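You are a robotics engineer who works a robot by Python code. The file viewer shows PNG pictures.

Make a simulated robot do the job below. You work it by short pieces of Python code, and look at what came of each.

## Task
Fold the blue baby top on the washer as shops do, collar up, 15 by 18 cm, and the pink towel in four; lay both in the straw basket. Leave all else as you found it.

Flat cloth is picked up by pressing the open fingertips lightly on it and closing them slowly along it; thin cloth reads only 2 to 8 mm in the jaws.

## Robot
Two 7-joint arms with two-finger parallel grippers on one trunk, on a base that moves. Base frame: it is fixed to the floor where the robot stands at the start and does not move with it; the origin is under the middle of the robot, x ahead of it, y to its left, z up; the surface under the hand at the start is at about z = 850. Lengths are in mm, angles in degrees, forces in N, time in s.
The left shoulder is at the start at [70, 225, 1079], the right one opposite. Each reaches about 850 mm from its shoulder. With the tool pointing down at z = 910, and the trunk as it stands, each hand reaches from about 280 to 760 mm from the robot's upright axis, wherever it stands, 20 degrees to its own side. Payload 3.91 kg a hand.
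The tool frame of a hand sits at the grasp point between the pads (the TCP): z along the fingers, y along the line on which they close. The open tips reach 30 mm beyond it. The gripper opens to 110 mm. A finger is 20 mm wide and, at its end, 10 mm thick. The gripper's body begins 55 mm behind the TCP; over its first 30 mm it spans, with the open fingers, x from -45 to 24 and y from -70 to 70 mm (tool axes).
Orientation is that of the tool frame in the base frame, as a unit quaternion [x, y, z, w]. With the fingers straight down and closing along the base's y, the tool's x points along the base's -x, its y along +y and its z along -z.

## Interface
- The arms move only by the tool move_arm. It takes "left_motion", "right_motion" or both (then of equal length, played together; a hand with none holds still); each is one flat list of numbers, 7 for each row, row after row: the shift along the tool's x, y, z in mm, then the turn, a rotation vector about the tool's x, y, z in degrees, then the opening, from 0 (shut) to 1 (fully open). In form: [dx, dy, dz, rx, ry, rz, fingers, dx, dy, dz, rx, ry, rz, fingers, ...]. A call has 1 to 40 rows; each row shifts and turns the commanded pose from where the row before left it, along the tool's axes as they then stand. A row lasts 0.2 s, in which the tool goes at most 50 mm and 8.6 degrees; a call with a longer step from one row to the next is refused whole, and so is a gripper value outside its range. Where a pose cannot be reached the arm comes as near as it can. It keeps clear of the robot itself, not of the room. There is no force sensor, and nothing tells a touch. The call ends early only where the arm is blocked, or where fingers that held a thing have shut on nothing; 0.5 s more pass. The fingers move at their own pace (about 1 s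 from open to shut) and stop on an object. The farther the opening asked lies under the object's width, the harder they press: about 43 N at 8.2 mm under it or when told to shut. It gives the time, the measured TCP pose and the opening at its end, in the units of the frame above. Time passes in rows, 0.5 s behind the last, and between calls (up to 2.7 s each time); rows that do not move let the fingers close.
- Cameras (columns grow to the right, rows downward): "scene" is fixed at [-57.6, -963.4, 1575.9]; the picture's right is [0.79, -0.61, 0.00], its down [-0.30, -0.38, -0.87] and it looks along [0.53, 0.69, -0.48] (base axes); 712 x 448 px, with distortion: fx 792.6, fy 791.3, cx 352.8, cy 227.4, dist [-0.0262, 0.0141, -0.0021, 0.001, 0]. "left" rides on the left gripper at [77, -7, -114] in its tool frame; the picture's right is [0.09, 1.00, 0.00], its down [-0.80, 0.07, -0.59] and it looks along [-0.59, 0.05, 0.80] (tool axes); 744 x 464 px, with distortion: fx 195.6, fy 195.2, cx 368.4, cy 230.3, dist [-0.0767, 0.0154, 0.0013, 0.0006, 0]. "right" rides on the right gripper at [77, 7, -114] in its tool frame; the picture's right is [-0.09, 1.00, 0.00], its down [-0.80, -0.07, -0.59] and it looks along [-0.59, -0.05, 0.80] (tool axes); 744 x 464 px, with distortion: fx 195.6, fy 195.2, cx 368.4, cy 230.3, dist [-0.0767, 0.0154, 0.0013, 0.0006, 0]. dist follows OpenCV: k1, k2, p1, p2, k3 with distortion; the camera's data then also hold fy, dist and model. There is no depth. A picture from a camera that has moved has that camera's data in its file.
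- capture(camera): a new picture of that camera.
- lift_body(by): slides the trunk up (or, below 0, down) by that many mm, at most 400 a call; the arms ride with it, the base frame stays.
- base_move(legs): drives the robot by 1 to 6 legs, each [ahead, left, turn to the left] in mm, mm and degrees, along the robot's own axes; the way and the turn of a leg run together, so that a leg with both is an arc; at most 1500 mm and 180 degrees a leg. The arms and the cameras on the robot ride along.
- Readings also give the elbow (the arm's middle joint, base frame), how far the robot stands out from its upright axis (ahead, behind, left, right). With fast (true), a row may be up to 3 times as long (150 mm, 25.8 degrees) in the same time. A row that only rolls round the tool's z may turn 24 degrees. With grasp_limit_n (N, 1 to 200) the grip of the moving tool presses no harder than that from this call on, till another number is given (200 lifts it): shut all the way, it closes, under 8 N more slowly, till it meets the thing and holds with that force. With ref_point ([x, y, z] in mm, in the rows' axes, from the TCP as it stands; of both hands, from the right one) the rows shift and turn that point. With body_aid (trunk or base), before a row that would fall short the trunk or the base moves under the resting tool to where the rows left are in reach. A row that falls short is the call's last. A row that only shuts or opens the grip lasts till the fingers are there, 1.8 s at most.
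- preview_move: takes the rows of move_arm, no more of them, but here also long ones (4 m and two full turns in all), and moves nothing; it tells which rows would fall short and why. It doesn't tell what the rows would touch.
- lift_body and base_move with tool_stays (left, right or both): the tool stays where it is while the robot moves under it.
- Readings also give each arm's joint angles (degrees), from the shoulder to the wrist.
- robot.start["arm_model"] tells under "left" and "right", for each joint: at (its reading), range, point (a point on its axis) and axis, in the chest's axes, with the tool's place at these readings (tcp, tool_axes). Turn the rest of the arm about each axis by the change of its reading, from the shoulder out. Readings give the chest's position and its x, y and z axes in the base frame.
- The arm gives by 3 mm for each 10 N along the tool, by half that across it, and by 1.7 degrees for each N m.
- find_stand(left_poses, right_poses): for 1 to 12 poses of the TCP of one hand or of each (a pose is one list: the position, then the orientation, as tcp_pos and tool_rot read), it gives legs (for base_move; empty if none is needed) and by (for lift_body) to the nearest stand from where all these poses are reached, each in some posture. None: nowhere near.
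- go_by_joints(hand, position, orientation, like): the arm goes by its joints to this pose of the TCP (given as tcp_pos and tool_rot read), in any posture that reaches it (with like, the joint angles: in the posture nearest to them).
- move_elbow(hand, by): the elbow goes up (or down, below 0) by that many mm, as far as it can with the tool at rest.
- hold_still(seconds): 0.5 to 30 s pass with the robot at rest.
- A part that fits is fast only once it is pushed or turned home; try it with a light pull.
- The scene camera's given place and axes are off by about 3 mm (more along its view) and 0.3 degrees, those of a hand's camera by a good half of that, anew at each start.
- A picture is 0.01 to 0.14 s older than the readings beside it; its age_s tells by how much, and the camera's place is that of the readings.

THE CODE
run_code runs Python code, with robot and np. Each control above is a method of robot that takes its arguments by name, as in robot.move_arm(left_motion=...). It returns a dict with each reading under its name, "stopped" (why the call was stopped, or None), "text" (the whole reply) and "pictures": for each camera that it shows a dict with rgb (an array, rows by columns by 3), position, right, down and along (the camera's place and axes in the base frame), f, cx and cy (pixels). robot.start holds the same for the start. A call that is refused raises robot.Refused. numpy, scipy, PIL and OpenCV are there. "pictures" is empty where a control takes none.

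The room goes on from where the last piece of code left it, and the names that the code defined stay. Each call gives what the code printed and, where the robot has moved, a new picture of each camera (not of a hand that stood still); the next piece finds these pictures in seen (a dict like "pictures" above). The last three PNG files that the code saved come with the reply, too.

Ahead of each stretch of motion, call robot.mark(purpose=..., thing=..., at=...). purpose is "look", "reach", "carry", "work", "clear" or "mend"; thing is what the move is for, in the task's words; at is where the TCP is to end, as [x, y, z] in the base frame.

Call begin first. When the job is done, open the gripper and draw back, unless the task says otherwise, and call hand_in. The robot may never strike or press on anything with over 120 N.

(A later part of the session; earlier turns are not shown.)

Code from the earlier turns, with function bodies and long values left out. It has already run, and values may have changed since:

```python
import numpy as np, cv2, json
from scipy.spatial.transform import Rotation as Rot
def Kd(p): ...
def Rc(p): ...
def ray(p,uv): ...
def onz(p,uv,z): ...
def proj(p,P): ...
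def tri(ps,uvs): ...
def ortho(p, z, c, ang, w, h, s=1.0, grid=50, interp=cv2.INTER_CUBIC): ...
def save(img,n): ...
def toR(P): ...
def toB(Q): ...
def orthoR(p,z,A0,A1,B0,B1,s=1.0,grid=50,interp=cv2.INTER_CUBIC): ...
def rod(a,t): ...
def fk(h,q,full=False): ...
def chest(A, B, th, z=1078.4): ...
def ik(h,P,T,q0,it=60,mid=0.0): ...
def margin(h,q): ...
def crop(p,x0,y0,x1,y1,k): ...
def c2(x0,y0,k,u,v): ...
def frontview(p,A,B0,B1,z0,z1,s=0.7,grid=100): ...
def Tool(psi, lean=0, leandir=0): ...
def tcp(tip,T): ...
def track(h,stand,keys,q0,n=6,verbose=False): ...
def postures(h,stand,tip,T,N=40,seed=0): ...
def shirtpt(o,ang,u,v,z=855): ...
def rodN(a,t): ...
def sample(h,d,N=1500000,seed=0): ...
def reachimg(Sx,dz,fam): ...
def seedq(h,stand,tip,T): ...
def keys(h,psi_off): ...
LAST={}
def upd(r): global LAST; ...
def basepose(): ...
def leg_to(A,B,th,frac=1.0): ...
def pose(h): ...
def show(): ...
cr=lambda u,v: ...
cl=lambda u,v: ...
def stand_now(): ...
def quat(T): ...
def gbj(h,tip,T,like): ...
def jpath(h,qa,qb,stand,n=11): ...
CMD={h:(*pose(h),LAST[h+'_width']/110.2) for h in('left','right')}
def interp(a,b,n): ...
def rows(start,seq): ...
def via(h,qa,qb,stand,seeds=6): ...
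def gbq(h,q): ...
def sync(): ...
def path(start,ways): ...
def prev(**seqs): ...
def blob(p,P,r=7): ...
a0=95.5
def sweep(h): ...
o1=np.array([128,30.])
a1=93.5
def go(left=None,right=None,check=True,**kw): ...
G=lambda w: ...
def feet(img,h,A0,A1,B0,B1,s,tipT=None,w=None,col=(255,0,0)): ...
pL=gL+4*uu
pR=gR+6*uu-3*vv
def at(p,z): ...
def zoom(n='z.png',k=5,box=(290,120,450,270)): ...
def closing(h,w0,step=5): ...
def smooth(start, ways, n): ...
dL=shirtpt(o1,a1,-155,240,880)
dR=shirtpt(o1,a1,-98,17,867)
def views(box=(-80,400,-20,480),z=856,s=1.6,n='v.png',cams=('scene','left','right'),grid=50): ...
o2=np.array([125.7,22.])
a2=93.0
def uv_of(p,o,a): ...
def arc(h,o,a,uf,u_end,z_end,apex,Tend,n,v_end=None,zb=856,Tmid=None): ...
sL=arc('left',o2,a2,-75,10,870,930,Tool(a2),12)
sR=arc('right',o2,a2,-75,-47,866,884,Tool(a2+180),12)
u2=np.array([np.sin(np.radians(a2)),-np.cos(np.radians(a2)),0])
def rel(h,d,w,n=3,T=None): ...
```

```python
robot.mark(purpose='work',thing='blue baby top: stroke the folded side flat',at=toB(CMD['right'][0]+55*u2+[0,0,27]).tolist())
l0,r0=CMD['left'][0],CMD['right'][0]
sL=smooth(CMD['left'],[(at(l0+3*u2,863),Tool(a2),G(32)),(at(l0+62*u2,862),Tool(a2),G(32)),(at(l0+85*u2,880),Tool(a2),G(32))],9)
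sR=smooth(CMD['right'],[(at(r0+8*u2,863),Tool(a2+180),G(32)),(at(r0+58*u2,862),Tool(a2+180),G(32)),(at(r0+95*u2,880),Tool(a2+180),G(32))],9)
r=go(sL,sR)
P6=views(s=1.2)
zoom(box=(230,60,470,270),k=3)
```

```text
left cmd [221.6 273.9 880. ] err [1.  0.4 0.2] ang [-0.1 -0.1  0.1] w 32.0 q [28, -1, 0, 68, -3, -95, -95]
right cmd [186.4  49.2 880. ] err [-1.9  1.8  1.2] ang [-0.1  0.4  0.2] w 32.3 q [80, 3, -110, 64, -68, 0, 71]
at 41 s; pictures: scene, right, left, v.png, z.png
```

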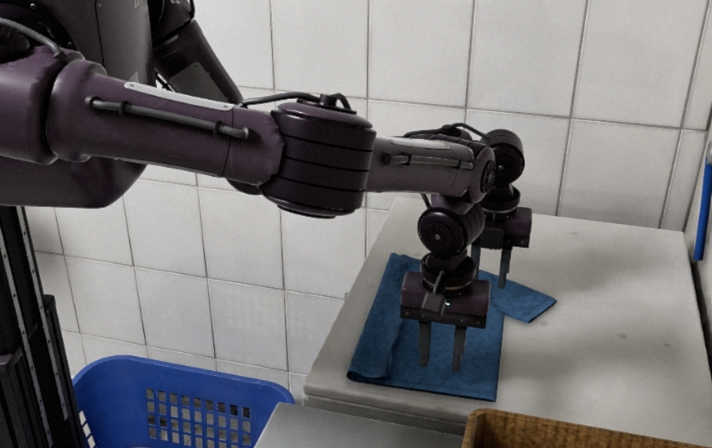

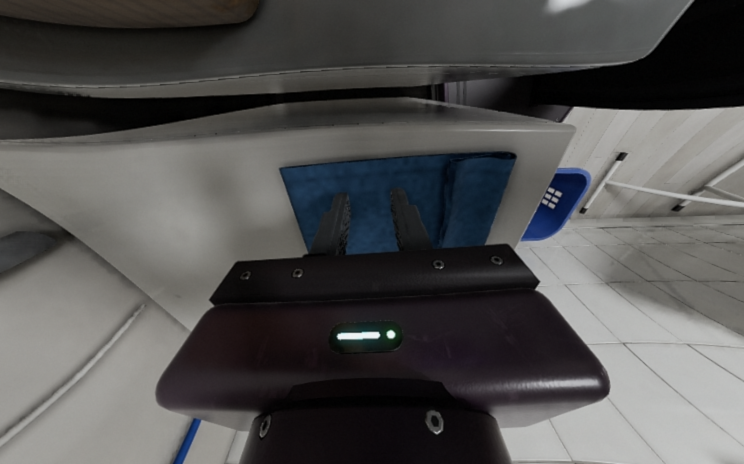

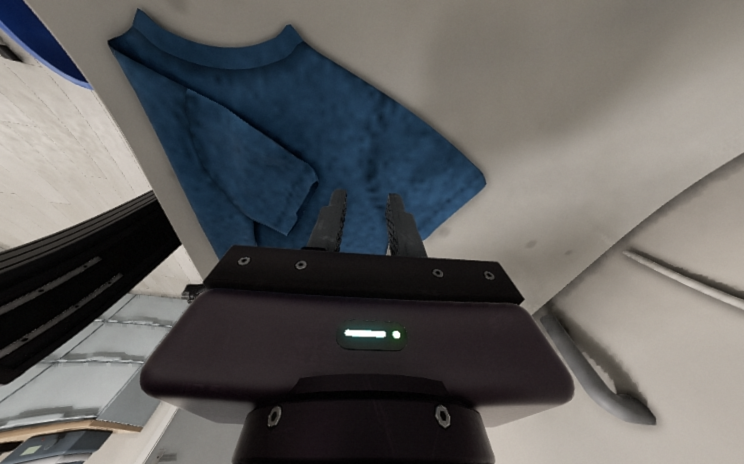

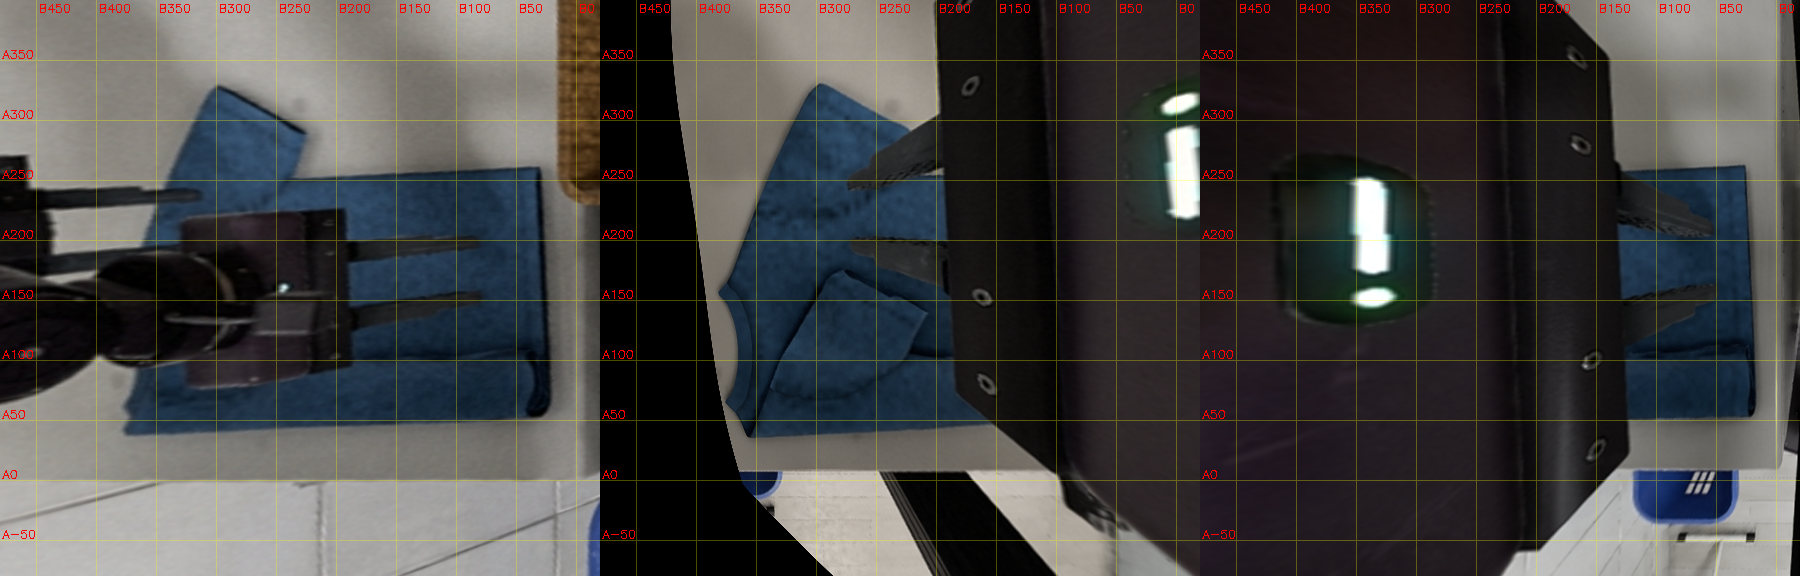

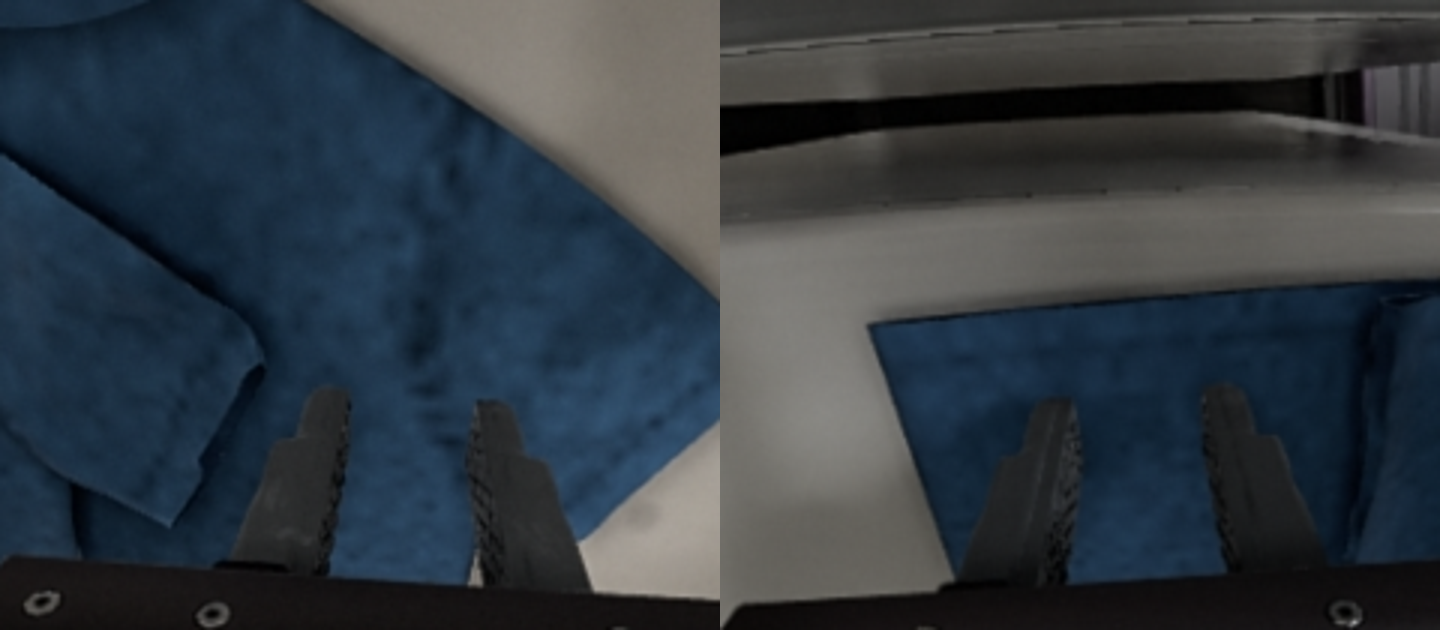

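```python
pL=shirtpt(o2,a2,184,244); pR=shirtpt(o2,a2,120.5,19)+[2,-1.2,0]
TLs,TRs=Tool(a2),Tool(a2+180)
robot.mark(purpose='reach',thing='blue baby top, far sleeve and hem corner',at=toB(at(pR,881)).tolist())
sL=smooth(CMD['left'],[(at(pL-8*u2,872),TLs,G(32)),(at(pL,858),TLs,G(32))],5)+path((at(pL,858),TLs,G(32)),[(at(pL,850.3),TLs,G(32),2)])
sR=smooth(CMD['right'],[(at(pR-8*u2,872),TRs,G(28)),(at(pR,858),TRs,G(28))],5)+path((at(pR,858),TRs,G(28)),[(at(pR,849.5),TRs,G(28),2)])
r=go(sL,sR)
zoom()
```

```text
left cmd [296.7 275.3 850.3] err [3.6 0.9 1.9] ang [-0.2 -0.2  0.1] w 32.0 q [51, -2, -2, 26, -3, -77, -94]
right cmd [247.   46.1 849.5] err [-1.3  2.2  2.1] ang [-0.   0.3  0.3] w 28.2 q [76, -7, -115, 37, -65, 10, 57]
at 43 s; pictures: scene, right, left, z.png
```

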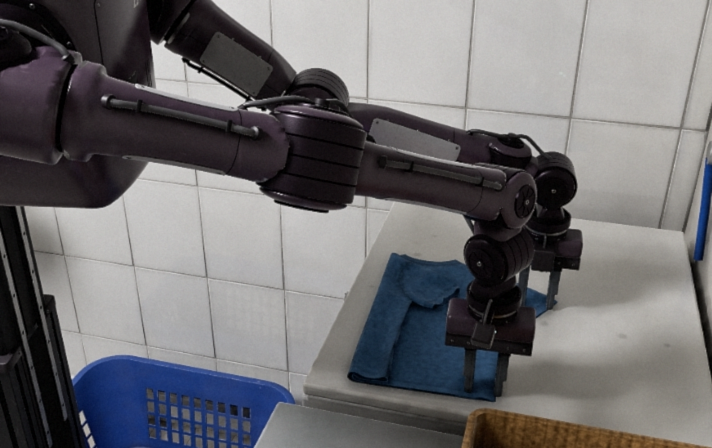

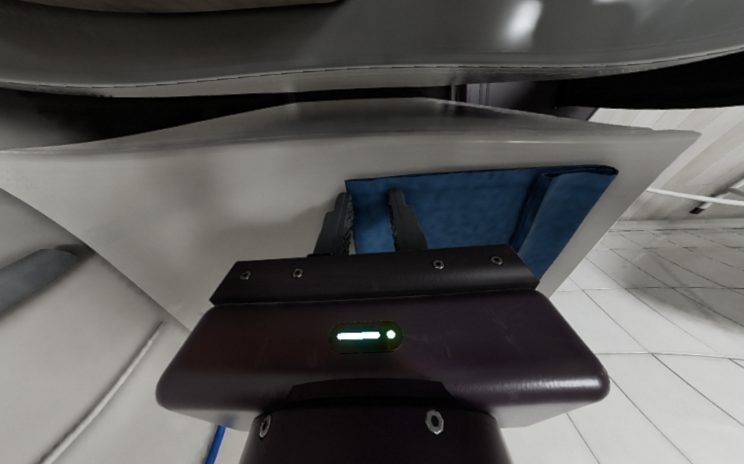

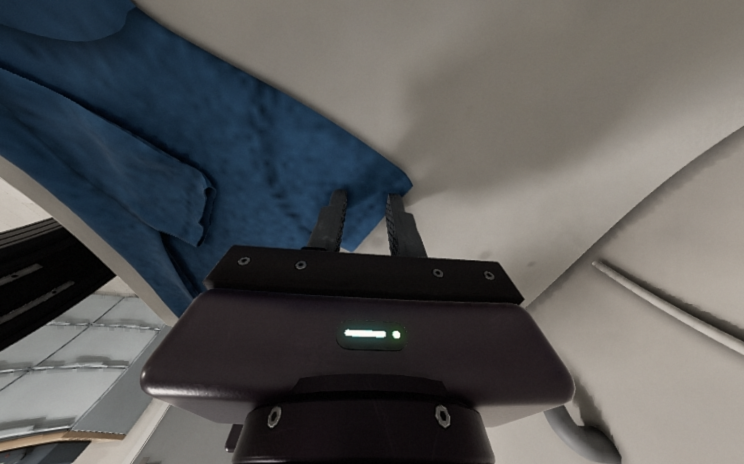

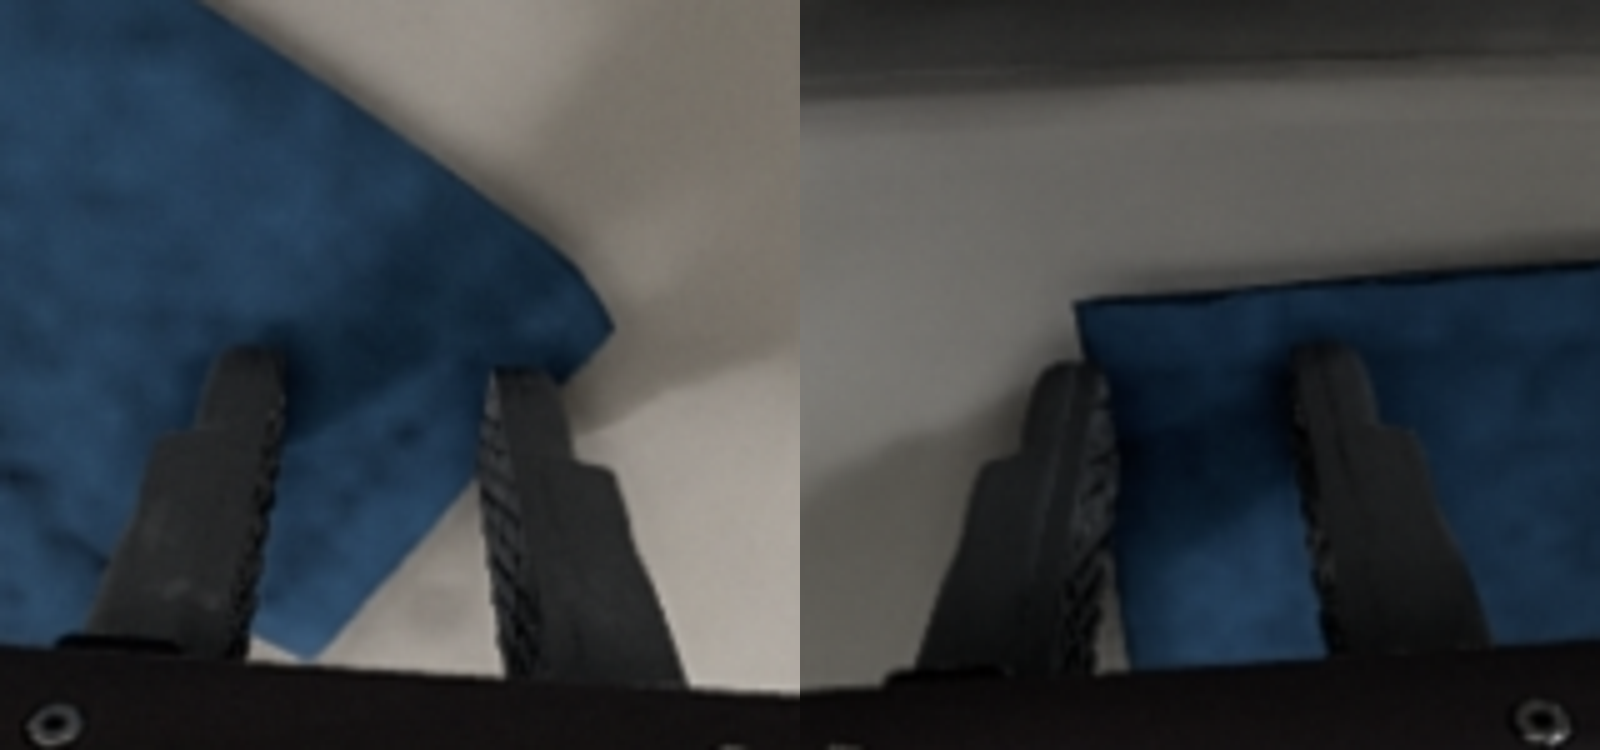

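```python
tL,tR=pose('left')[0],pose('right')[0]
sL=closing('left',32); sR=closing('right',28)
r=go(sL,sR)
P7=views(s=1.2); zoom()
print(uv_of(tL,o2,a2),uv_of(tR,o2,a2))
```

```text
left cmd [296.7 275.3 850.3] err [4.1 1.  1.9] ang [-0.  -0.1 -0. ] w 3.1 q [52, -2, -2, 26, -3, -77, -94]
right cmd [247.   46.1 849.5] err [-1.5  2.6  2.2] ang [0.1 0.1 0.1] w 3.4 q [76, -6, -114, 37, -65, 9, 57]
(187.68649612557718, 244.70262979258646) (121.26660231561266, 20.008838812046882)
at 47 s; pictures: scene, right, left, v.png, z.png
```

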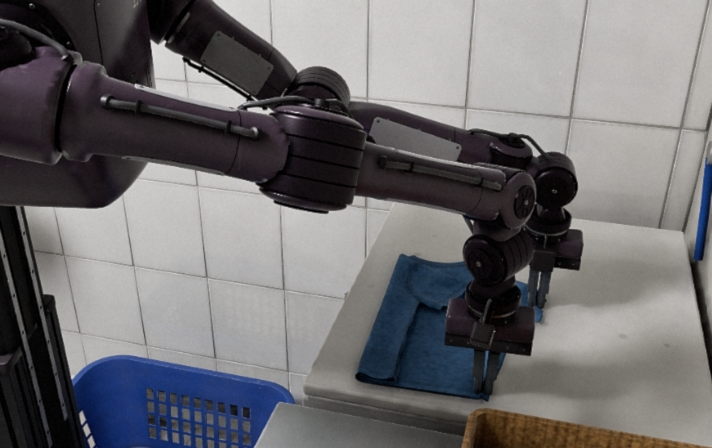

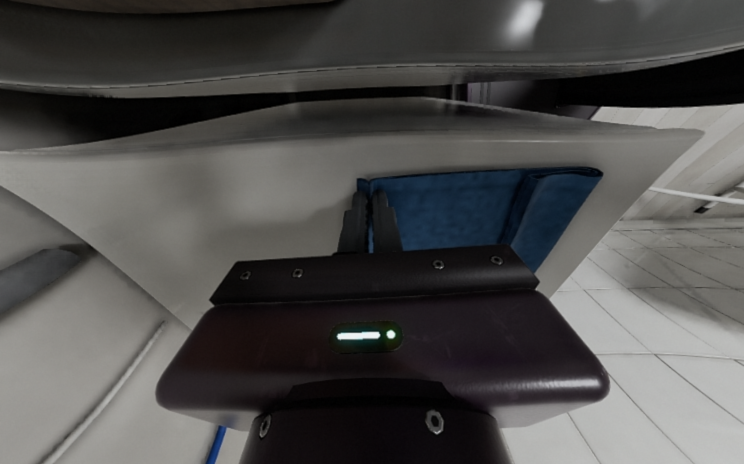

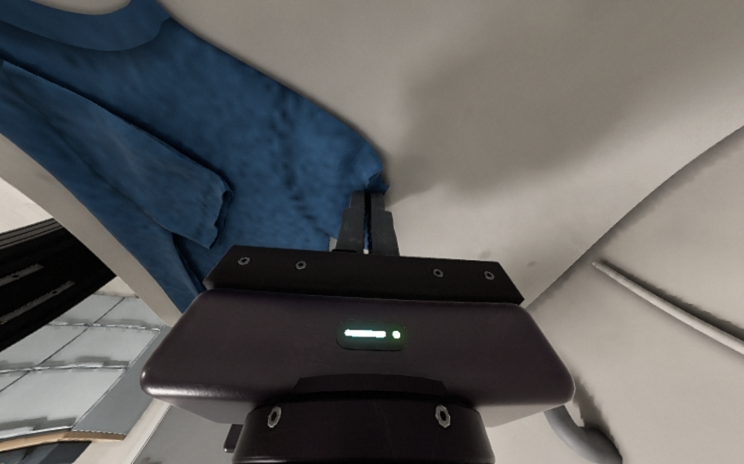

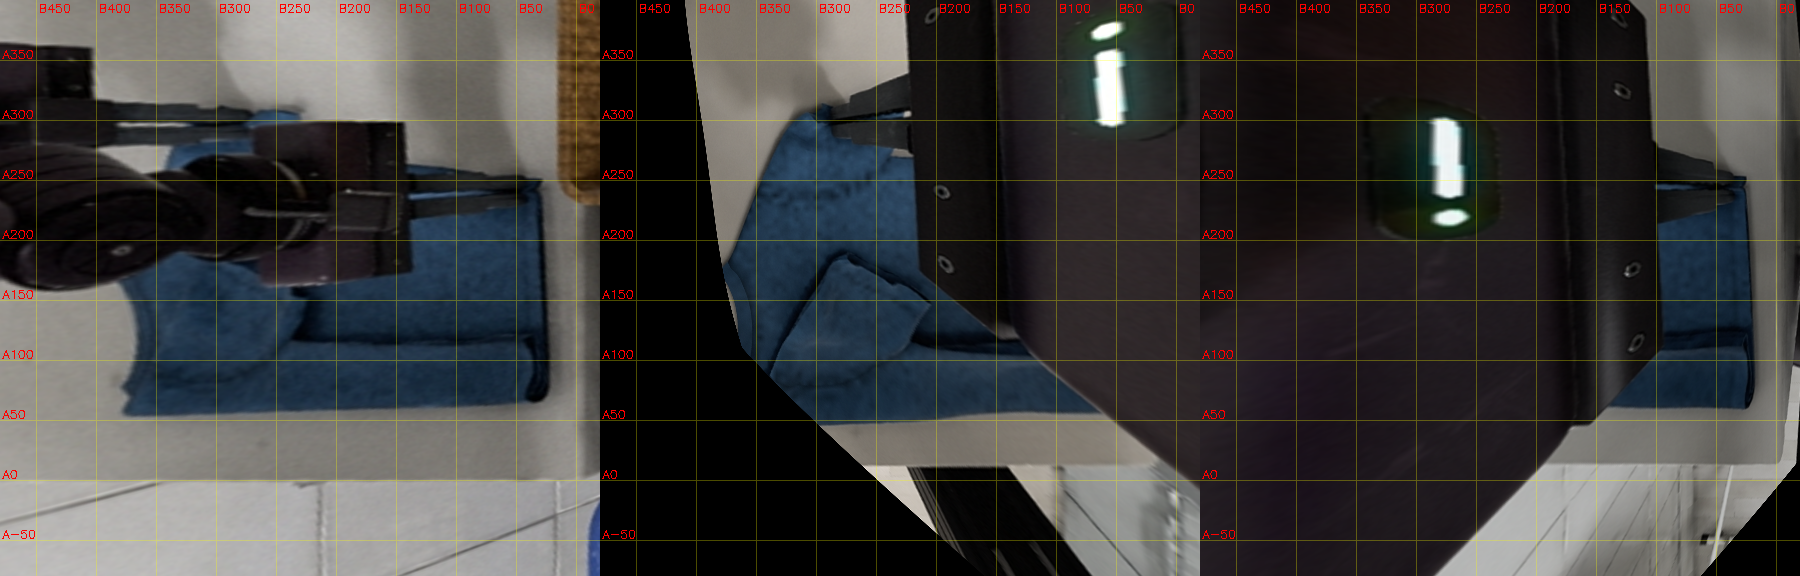

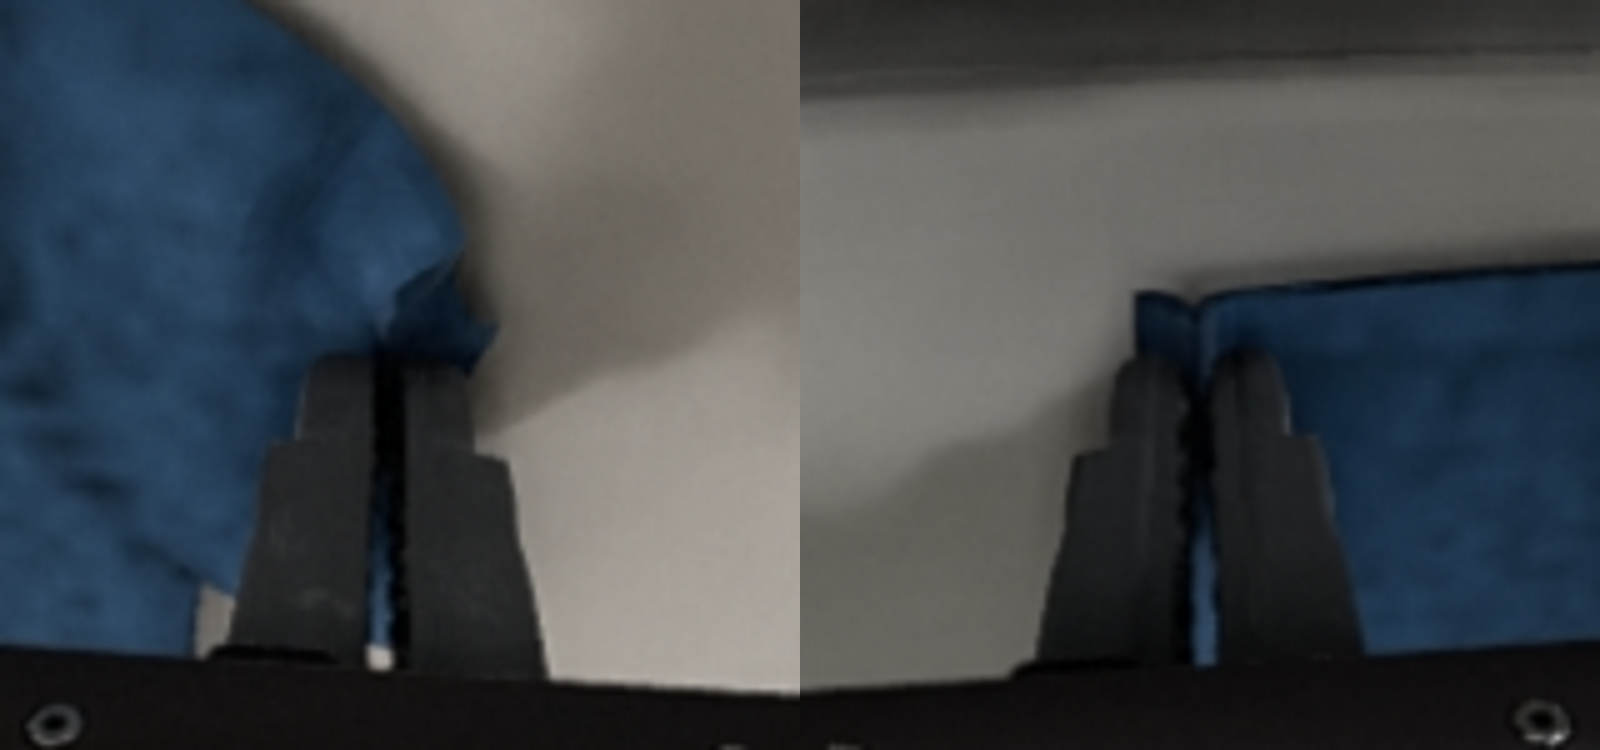

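```python
o3=np.array([139.,22.]); a3=91.6
u3=np.array([np.sin(np.radians(a3)),-np.cos(np.radians(a3)),0]); v3=np.array([np.cos(np.radians(a3)),np.sin(np.radians(a3)),0])
print(uv_of(pose('left')[0],o3,a3),uv_of(pose('right')[0],o3,a3))
robot.mark(purpose='work',thing='blue baby top: fold the far side in',at=toB([186,46,896]).tolist())
sL=arc('left',o3,a3,75,-12,876,935,Tool(a3),13)
sR=arc('right',o3,a3,75,47.5,866,884,Tool(a3+180),13)
r=go(sL,sR)
P8=views(s=1.2); zoom()
```

```text
(168.81899553030908, 249.64816841835878) (107.22863761251436, 23.681058462808224)
left cmd [120.1 270.4 876. ] err [ 1.   0.5 -0.7] ang [-0.2 -0.2  0.4] w 3.1 q [8, 0, 2, 93, -3, -101, -99]
right cmd [185.9  44.4 866. ] err [-2.2  1.3  1.1] ang [-0.   0.3 -0.1] w 3.4 q [79, 4, -110, 63, -67, -1, 71]
at 50 s; pictures: scene, right, left, v.png, z.png
```

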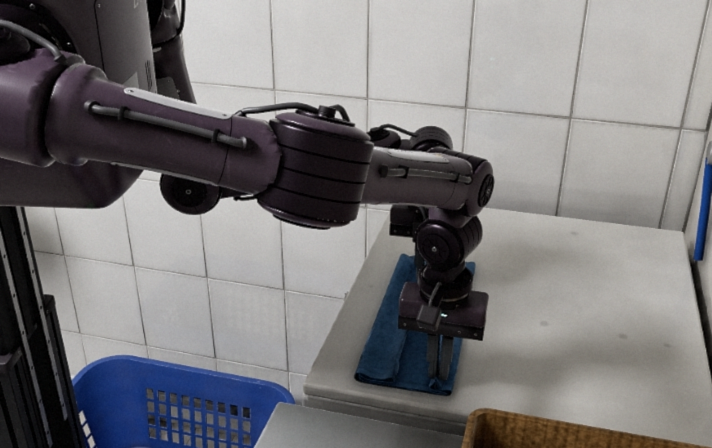

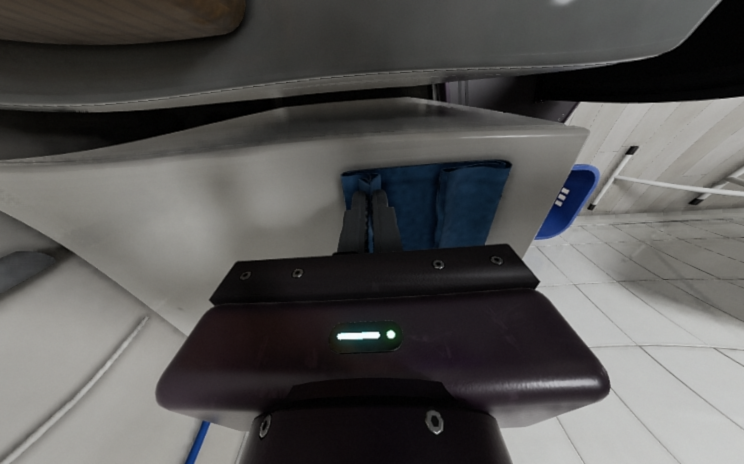

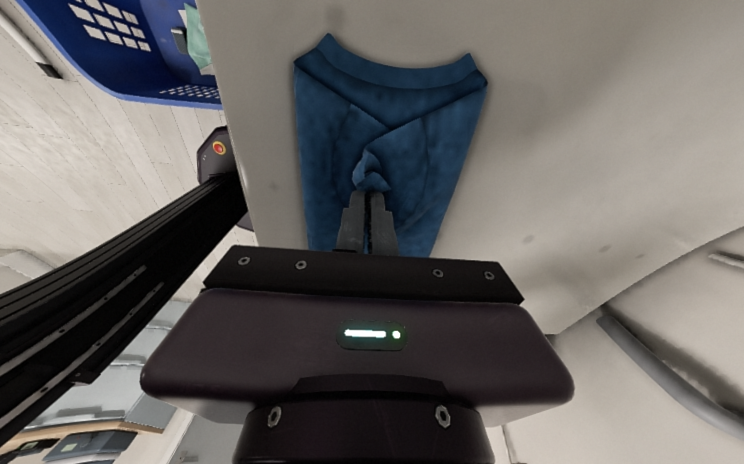

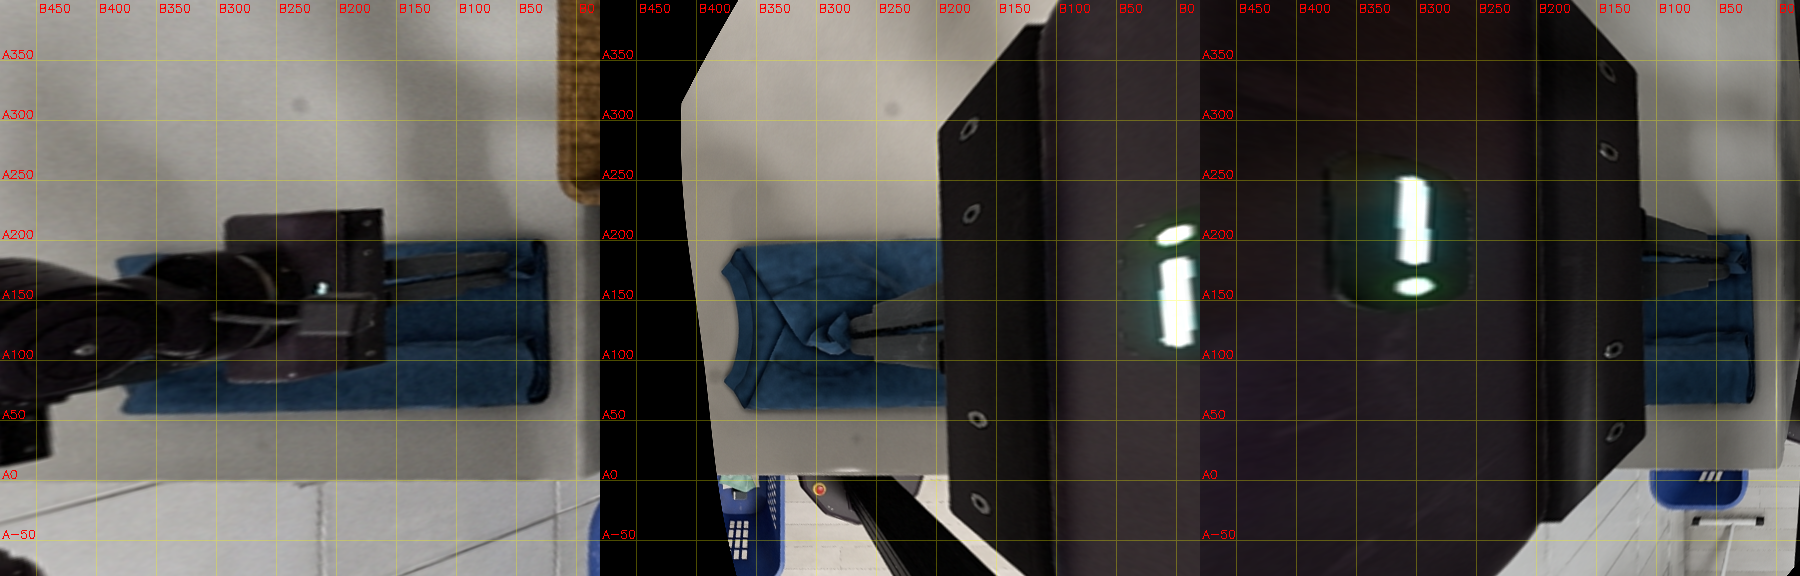

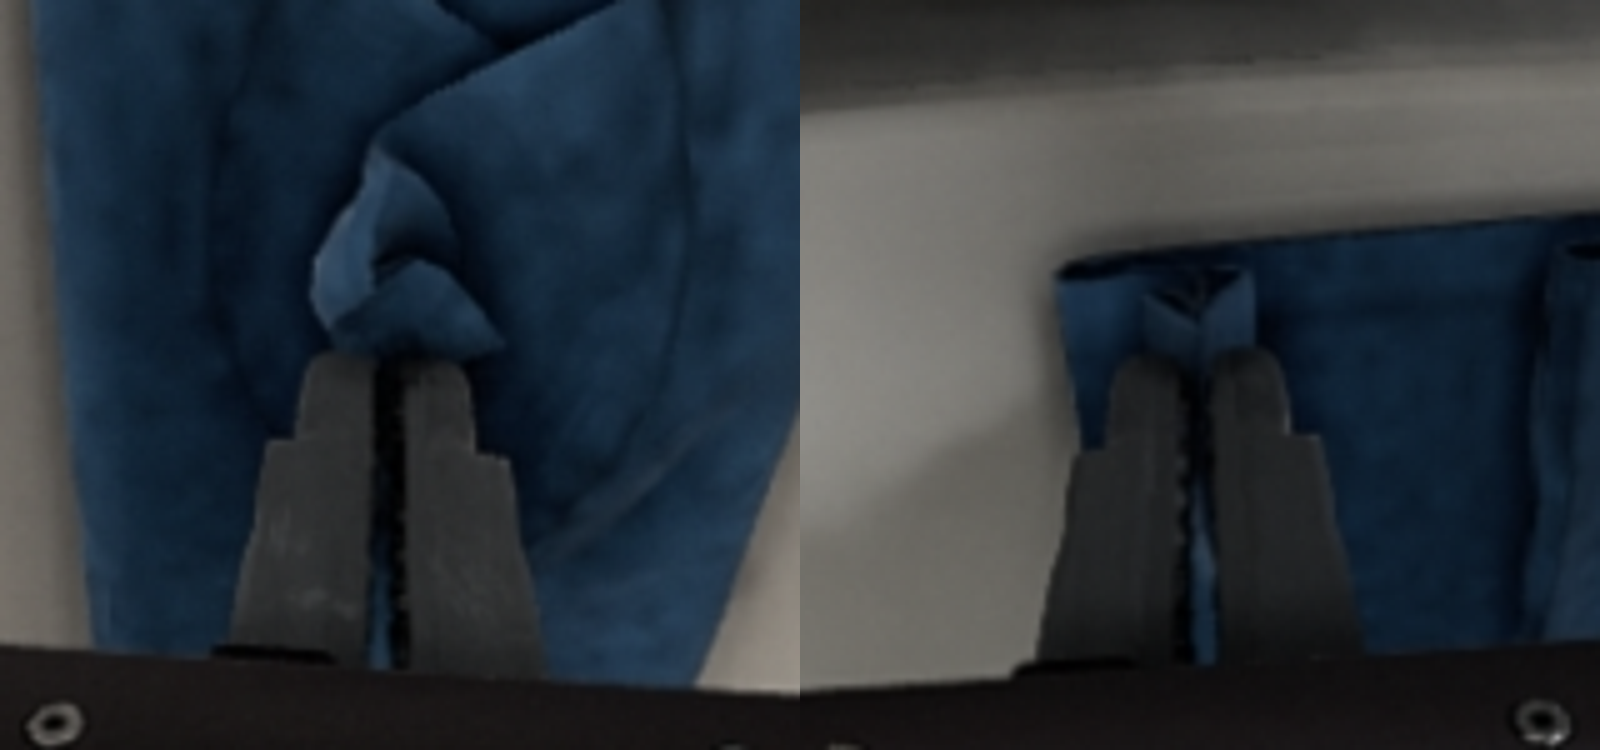

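```python
l0,r0=CMD['left'][0],CMD['right'][0]
TLw,TRw=Tool(a3,10,a3-90),Tool(a3+180,10,a3-90)
robot.mark(purpose='work',thing='blue baby top: let go and stroke the folded side flat',at=toB(r0-70*u3+[0,0,50]).tolist())
s1L=path(CMD['left'],[(at(l0-12*u3,877),Tool(a3,5,a3-90),G(32),3)]); s1R=path(CMD['right'],[(at(r0-13*u3,868),Tool(a3+180,5,a3-90),G(32),3)])
sL=s1L+[s1L[-1]]+smooth(s1L[-1],[(at(l0-17*u3,872),TLw,G(32)),(at(l0-70*u3,871.5),TLw,G(32)),(at(l0-82*u3,895),TLw,G(32))],9)
sR=s1R+[s1R[-1]]+smooth(s1R[-1],[(at(r0-20*u3,866),TRw,G(32)),(at(r0-66*u3,866),TRw,G(32)),(at(r0-76*u3,892),TRw,G(32))],9)
r=go(sL,sR)
P9=views(s=1.2); zoom(box=(250,20,550,270),k=3)
```

```text
left cmd [ 38.1 268.1 895. ] err [ 1.  -0.5  0. ] ang [-0.1 -0.4 -0.1] w 32.0 q [0, 0, 2, 104, -4, -114, -99]
right cmd [109.9  42.3 892. ] err [-1.8  1.7  2.1] ang [ 0.1  0.2 -0.1] w 32.3 q [81, 6, -109, 75, -70, 6, 80]
at 53 s; pictures: scene, right, left, v.png, z.png
```

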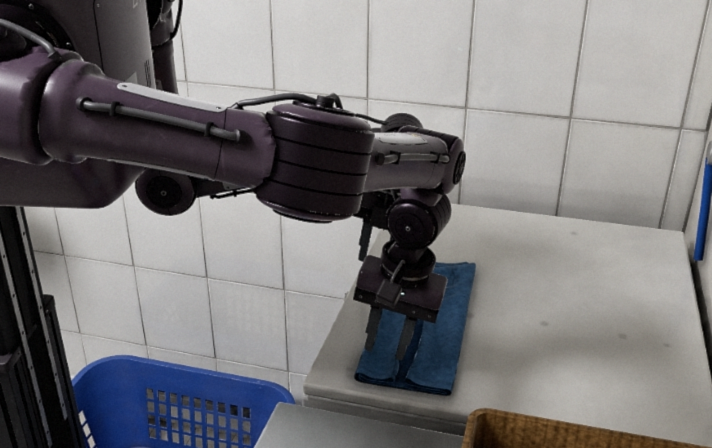

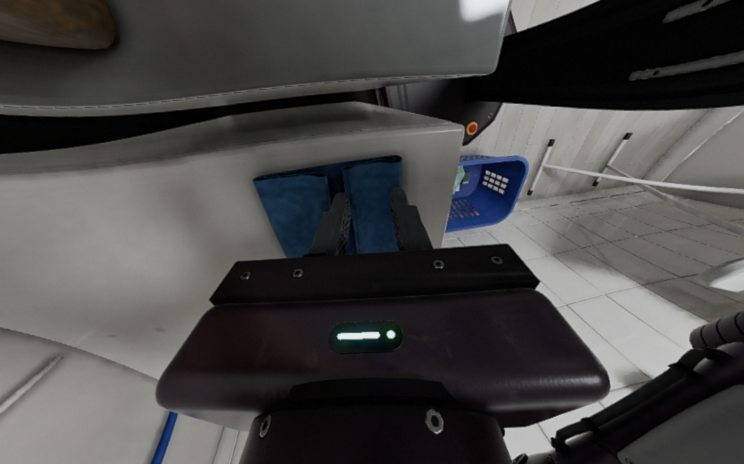

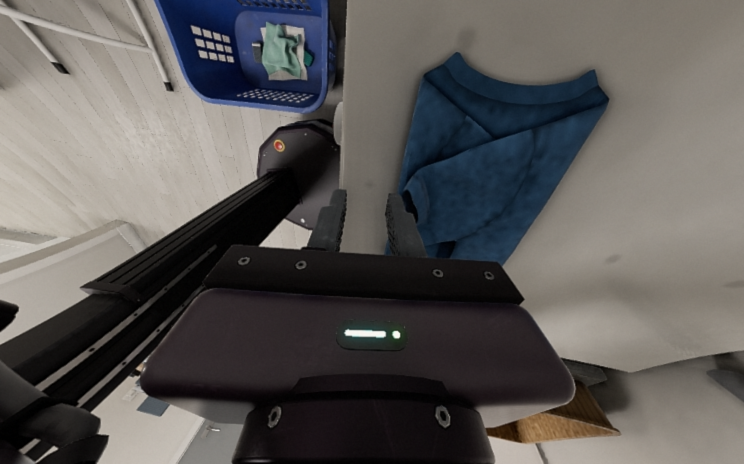

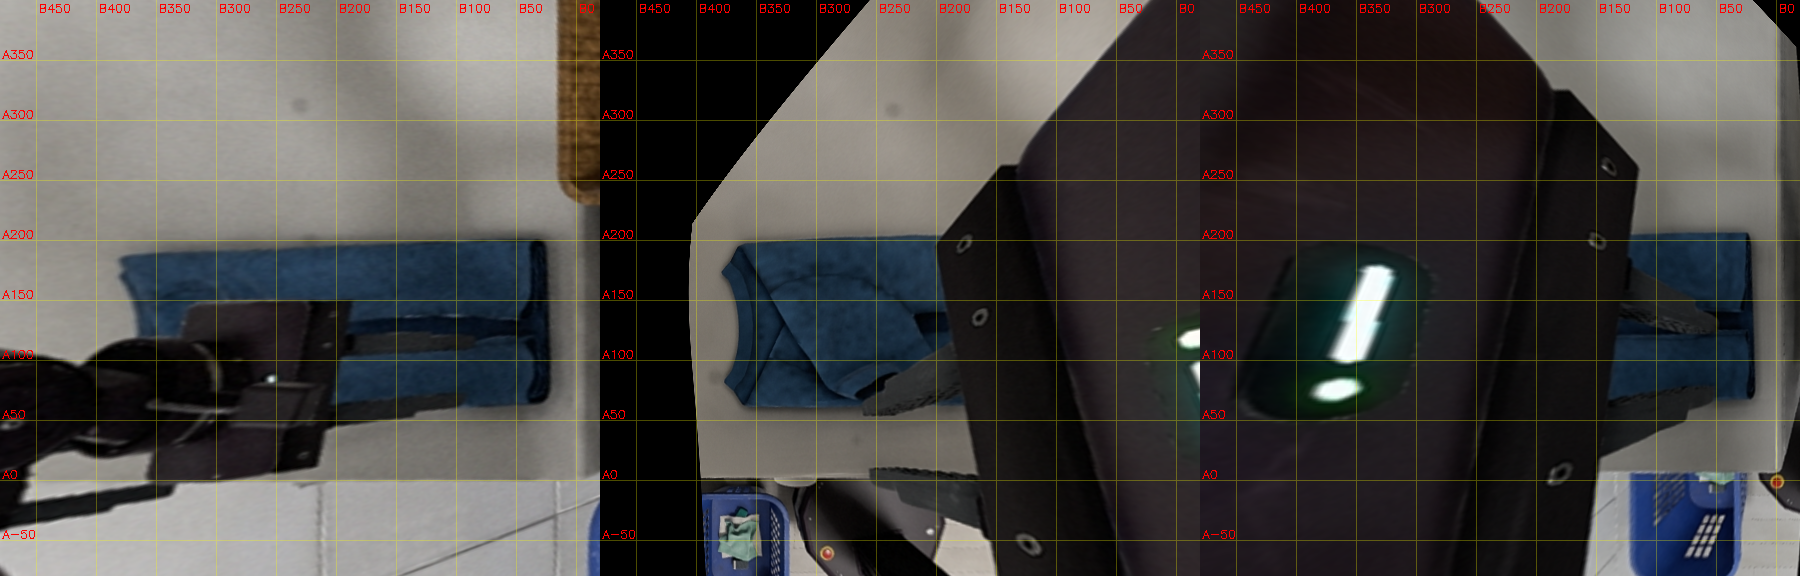

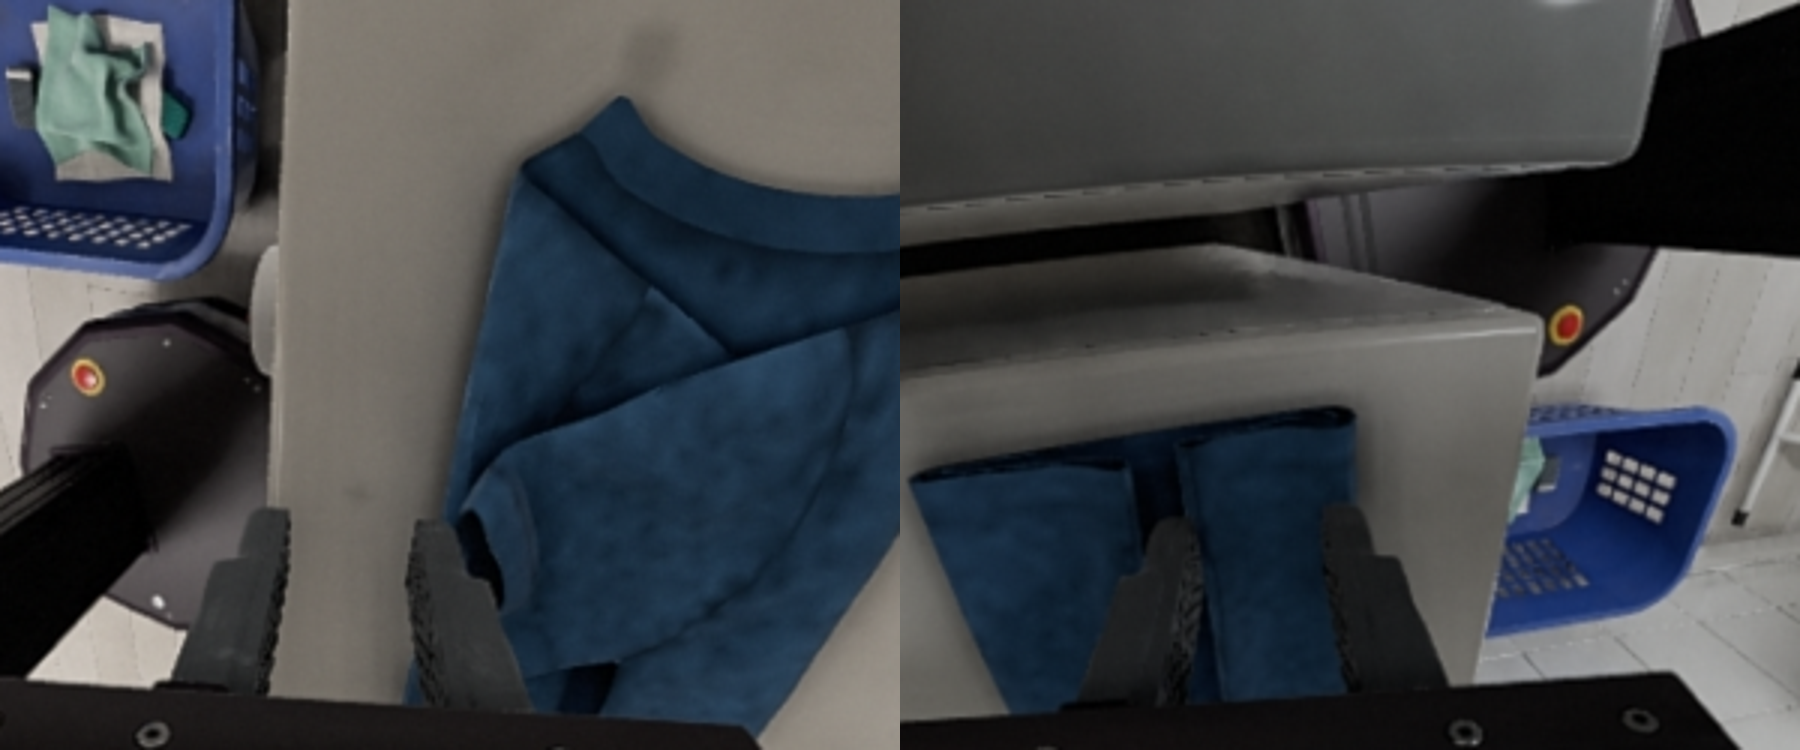

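```python
save(orthoR(P9['left'],858,30,230,200,400,4.5,20),'a.png')
def emu(seq,stand):
    a,b,t=basepose(); Rd=Rot.from_euler('z',t-stand[2],degrees=True).as_matrix(); dz=LAST['chest position'][2]-stand[3] if len(stand)>3 else 0
    return [(Rd@(np.array(w[0],float)-[stand[0],stand[1],0])+[a,b,dz],Rd@w[1],w[2]) for w in seq]
def pv(**seqs):
    r=robot.preview_move(**{h+'_motion':rows(CMD[h],s) for h,s in seqs.items()}); return r['text']
g=0.3
def cf(h,lnL,lnR):
    A=80 if h=='left' else 180; T=Tool(181.6,lnL,181.6) if h=='left' else Tool(1.6,lnR,181.6)
    first=[((A,350,890),T,g),((A,357,852),T,g),((A+2,300,930),T,g),((A+4,220,985),T,g)]
    second=[((A+4,220,985),T,g),((A+6,150,935),T,g),((A+8,85,880),T,g),((A+9,30,875),T,g)]
    return first,second
for lnL,lnR in((12,0),(20,0),(25,5)):
  for th in (40,46,52):
    s1=(-312.5,-53.4,th); s2=(-315,-130,30)
    Lq=cf('left',lnL,lnR); Rq=cf('right',lnL,lnR)
    print(lnL,lnR,th,pv(left=emu(Lq[0],s1)+emu(Lq[1],s2),right=emu(Rq[0],s1)+emu(Rq[1],s2)))
```

```text
12 0 40 left hand would fall short: row 1, 2, 3, 4, 5, 6 (row 1: the arm would meet the robot's body; short by 35.0 mm and 10.0 degrees; the last pose is in reach with the trunk moved by -400.0 mm; with body_aid the robot looks for a place from which the rows are in reach)
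right hand would fall short: row 1, 2, 5 (row 1: joint 3 at its end (1 is at the shoulder); short by 30.0 mm and 10.0 degrees; another posture of the arm reaches the last pose; with body_aid the robot looks for a place from which the rows are in reach)
12 0 46 left hand would fall short: row 1, 2, 3, 4, 5, 6 (row 1: the arm would meet the robot's body; short by 84.0 mm and 18.0 degrees; the last pose is in reach with the trunk moved by -400.0 mm; with body_aid the robot looks for a place from which the rows are in reach)
right hand would fall short: row 2, 5 (row 2: joint 3 at its end (1 is at the shoulder); short by 25.0 mm and 0.0 degrees; another posture of the arm reaches the last pose; with body_aid the robot looks for a place from which the rows are in reach)
12 0 52 left hand would fall short: row 1, 2, 3, 4, 5, 6 (row 1: the arm would meet the robot's body; short by 130.0 mm and 21.0 degrees; the last pose is in reach with the trunk moved by -400.0 mm; with body_aid the robot looks for a place from which the rows are in reach)
right hand would fall short: row 5 (row 5: the arm would meet the robot's body; short by 14.0 mm and 1.0 degrees; another posture of the arm reaches the last pose; with body_aid the robot looks for a place from which the rows are in reach)
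20 0 40 left hand would fall short: row 1, 2, 3, 4 (row 1: the arm would meet the robot's body; short by 83.0 mm and 25.0 degrees; the last pose is in reach with the trunk moved by -400.0 mm; with body_aid the robot looks for a place from which the rows are in reach)
right hand would fall short: row 1, 2, 5 (row 1: joint 3 at its end (1 is at the shoulder); short by 30.0 mm and 10.0 degrees; another posture of the arm reaches the last pose; with body_aid the robot looks for a place from which the rows are in reach)
20 0 46 left hand would fall short: row 1, 2, 3, 4, 7 (row 1: the arm would meet the robot's body; short by 104.0 mm and 23.0 degrees; the last pose is in reach with the trunk moved by -400.0 mm; with body_aid the robot looks for a place from which the rows are in reach)
right hand would fall short: row 2, 5 (row 2: joint 3 at its end (1 is at the shoulder); short by 25.0 mm and 0.0 degrees; another posture of the arm reaches the last pose; with body_aid the robot looks for a place from which the rows are in reach)
20 0 52 left hand would fall short: row 1, 2, 3, 4, 5, 7 (row 1: the arm would meet the robot's body; short by 140.0 mm and 24.0 degrees; the last pose is in reach with the trunk moved by -400.0 mm; with body_aid the robot looks for a place from which the rows are in reach)
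right hand would fall short: row 5 (row 5: the arm would meet the robot's body; short by 14.0 mm and 1.0 degrees; another posture of the arm reaches the last pose; with body_aid the robot looks for a place from which the rows are in reach)
25 5 40 left hand would fall short: row 1, 2, 3, 4, 6 (row 1: the arm would meet the robot's body; short by 85.0 mm and 26.0 degrees; another posture of the arm reaches the last pose; with body_aid the robot looks for a place from which the rows are in reach)
right hand would fall short: row 1, 2, 5 (row 1: joint 3 at its end (1 is at the shoulder); short by 25.0 mm and 8.0 degrees; another posture of the arm reaches the last pose; with body_aid the robot looks for a place from which the rows are in reach)
25 5 46 left hand would fall short: row 1, 2, 3, 4, 5, 6 (row 1: the arm would meet the robot's body; short by 115.0 mm and 27.0 degrees; another posture of the arm reaches the last pose; with body_aid the robot looks for a place from which the rows are in reach)
right hand would fall short: row 2, 5 (row 2: joint 3 at its end (1 is at the shoulder); short by 10.0 mm and 0.0 degrees; another posture of the arm reaches the last pose; with body_aid the robot looks for a place from which the rows are in reach)
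25 5 52 left hand would fall short: row 1, 2, 3, 4, 5, 6 (row 1: the arm would meet the robot's body; short by 150.0 mm and 27.0 degrees; another posture of the arm reaches the last pose; with body_aid the robot looks for a place from which the rows are in reach)
right hand would fall short: row 5 (row 5: the arm would meet the robot's body; short by 6.0 mm and 0.0 degrees; another posture of the arm reaches the last pose; with body_aid the robot looks for a place from which the rows are in reach)
at 53 s; pictures: scene, a.png
```

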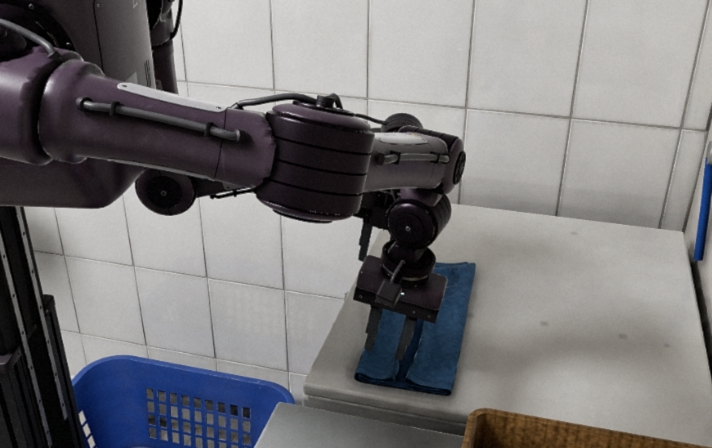

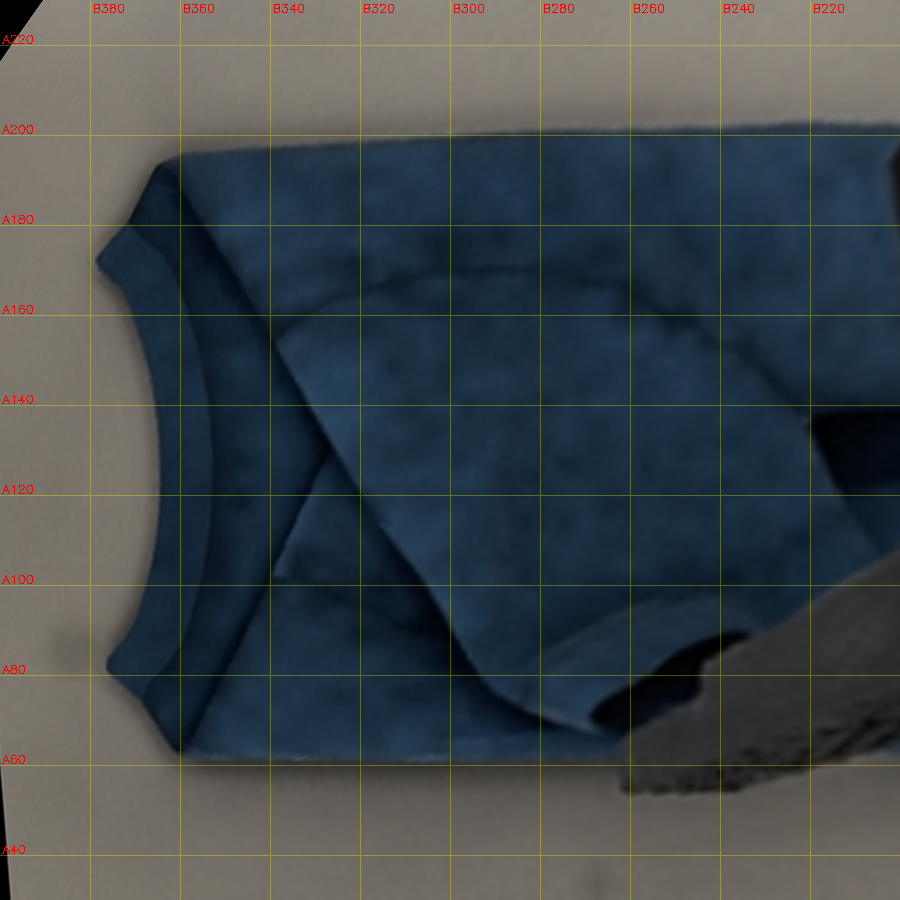

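```python
Lq=cf('left',20,0); print('left alone:',pv(left=emu(Lq[0],(-312.5,-53.4,46))))
Rq=cf('right',20,0)
print('with right going away:',pv(left=[CMD['left']]+emu(Lq[0],(-312.5,-53.4,46)),right=[((150,-250,900),Tool(271.6),0.3)]*5))
rp=CMD['right'][0]
for lam in (0,10,20,30):
    T=rod(u3,-np.radians(lam))@Tool(a3,10,a3-90)
    ds=[220,180,160,140,130,120,110,100,90,80,70]
    t=pv(left=[(rp+d*v3,T,G(32)) for d in ds]); print(lam,T[:,2].round(2),t[:170])
```

```text
left alone: left hand would fall short: row 1, 2, 3, 4 (row 1: the arm would meet the robot's body; short by 104.0 mm and 23.0 degrees; the last pose is in reach with the trunk moved by -300.0 mm; with body_aid the robot looks for a place from which the rows are in reach)
with right going away: left hand would fall short: row 2, 3, 4, 5 (row 2: the arm would meet the robot's body; short by 104.0 mm and 23.0 degrees; the last pose is in reach with the trunk moved by -300.0 mm; with body_aid the robot looks for a place from which the rows are in reach)
0 [-0.17 -0.   -0.98] left hand would fall short: row 11 (row 11: the arm would meet the other arm; short by 10.0 mm and 0.0 degrees; the last pose is in reach with the trunk moved by -250.0 m
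10 [-0.17 -0.18 -0.97] every row is in reach
20 [-0.16 -0.34 -0.93] left hand would fall short: row 2, 3, 4, 5, 6, 7, 8, 9, 10, 11 (row 2: the arm would meet the robot's body; short by 20.0 mm and 0.0 degrees; another posture of the arm r
30 [-0.16 -0.5  -0.85] left hand would fall short: row 1, 2, 3, 4, 5, 6, 7, 8, 9, 10, 11 (row 1: joint 6 at its end (1 is at the shoulder); short by 41.0 mm and 18.0 degrees; another posture of
at 53 s; pictures: scene
```

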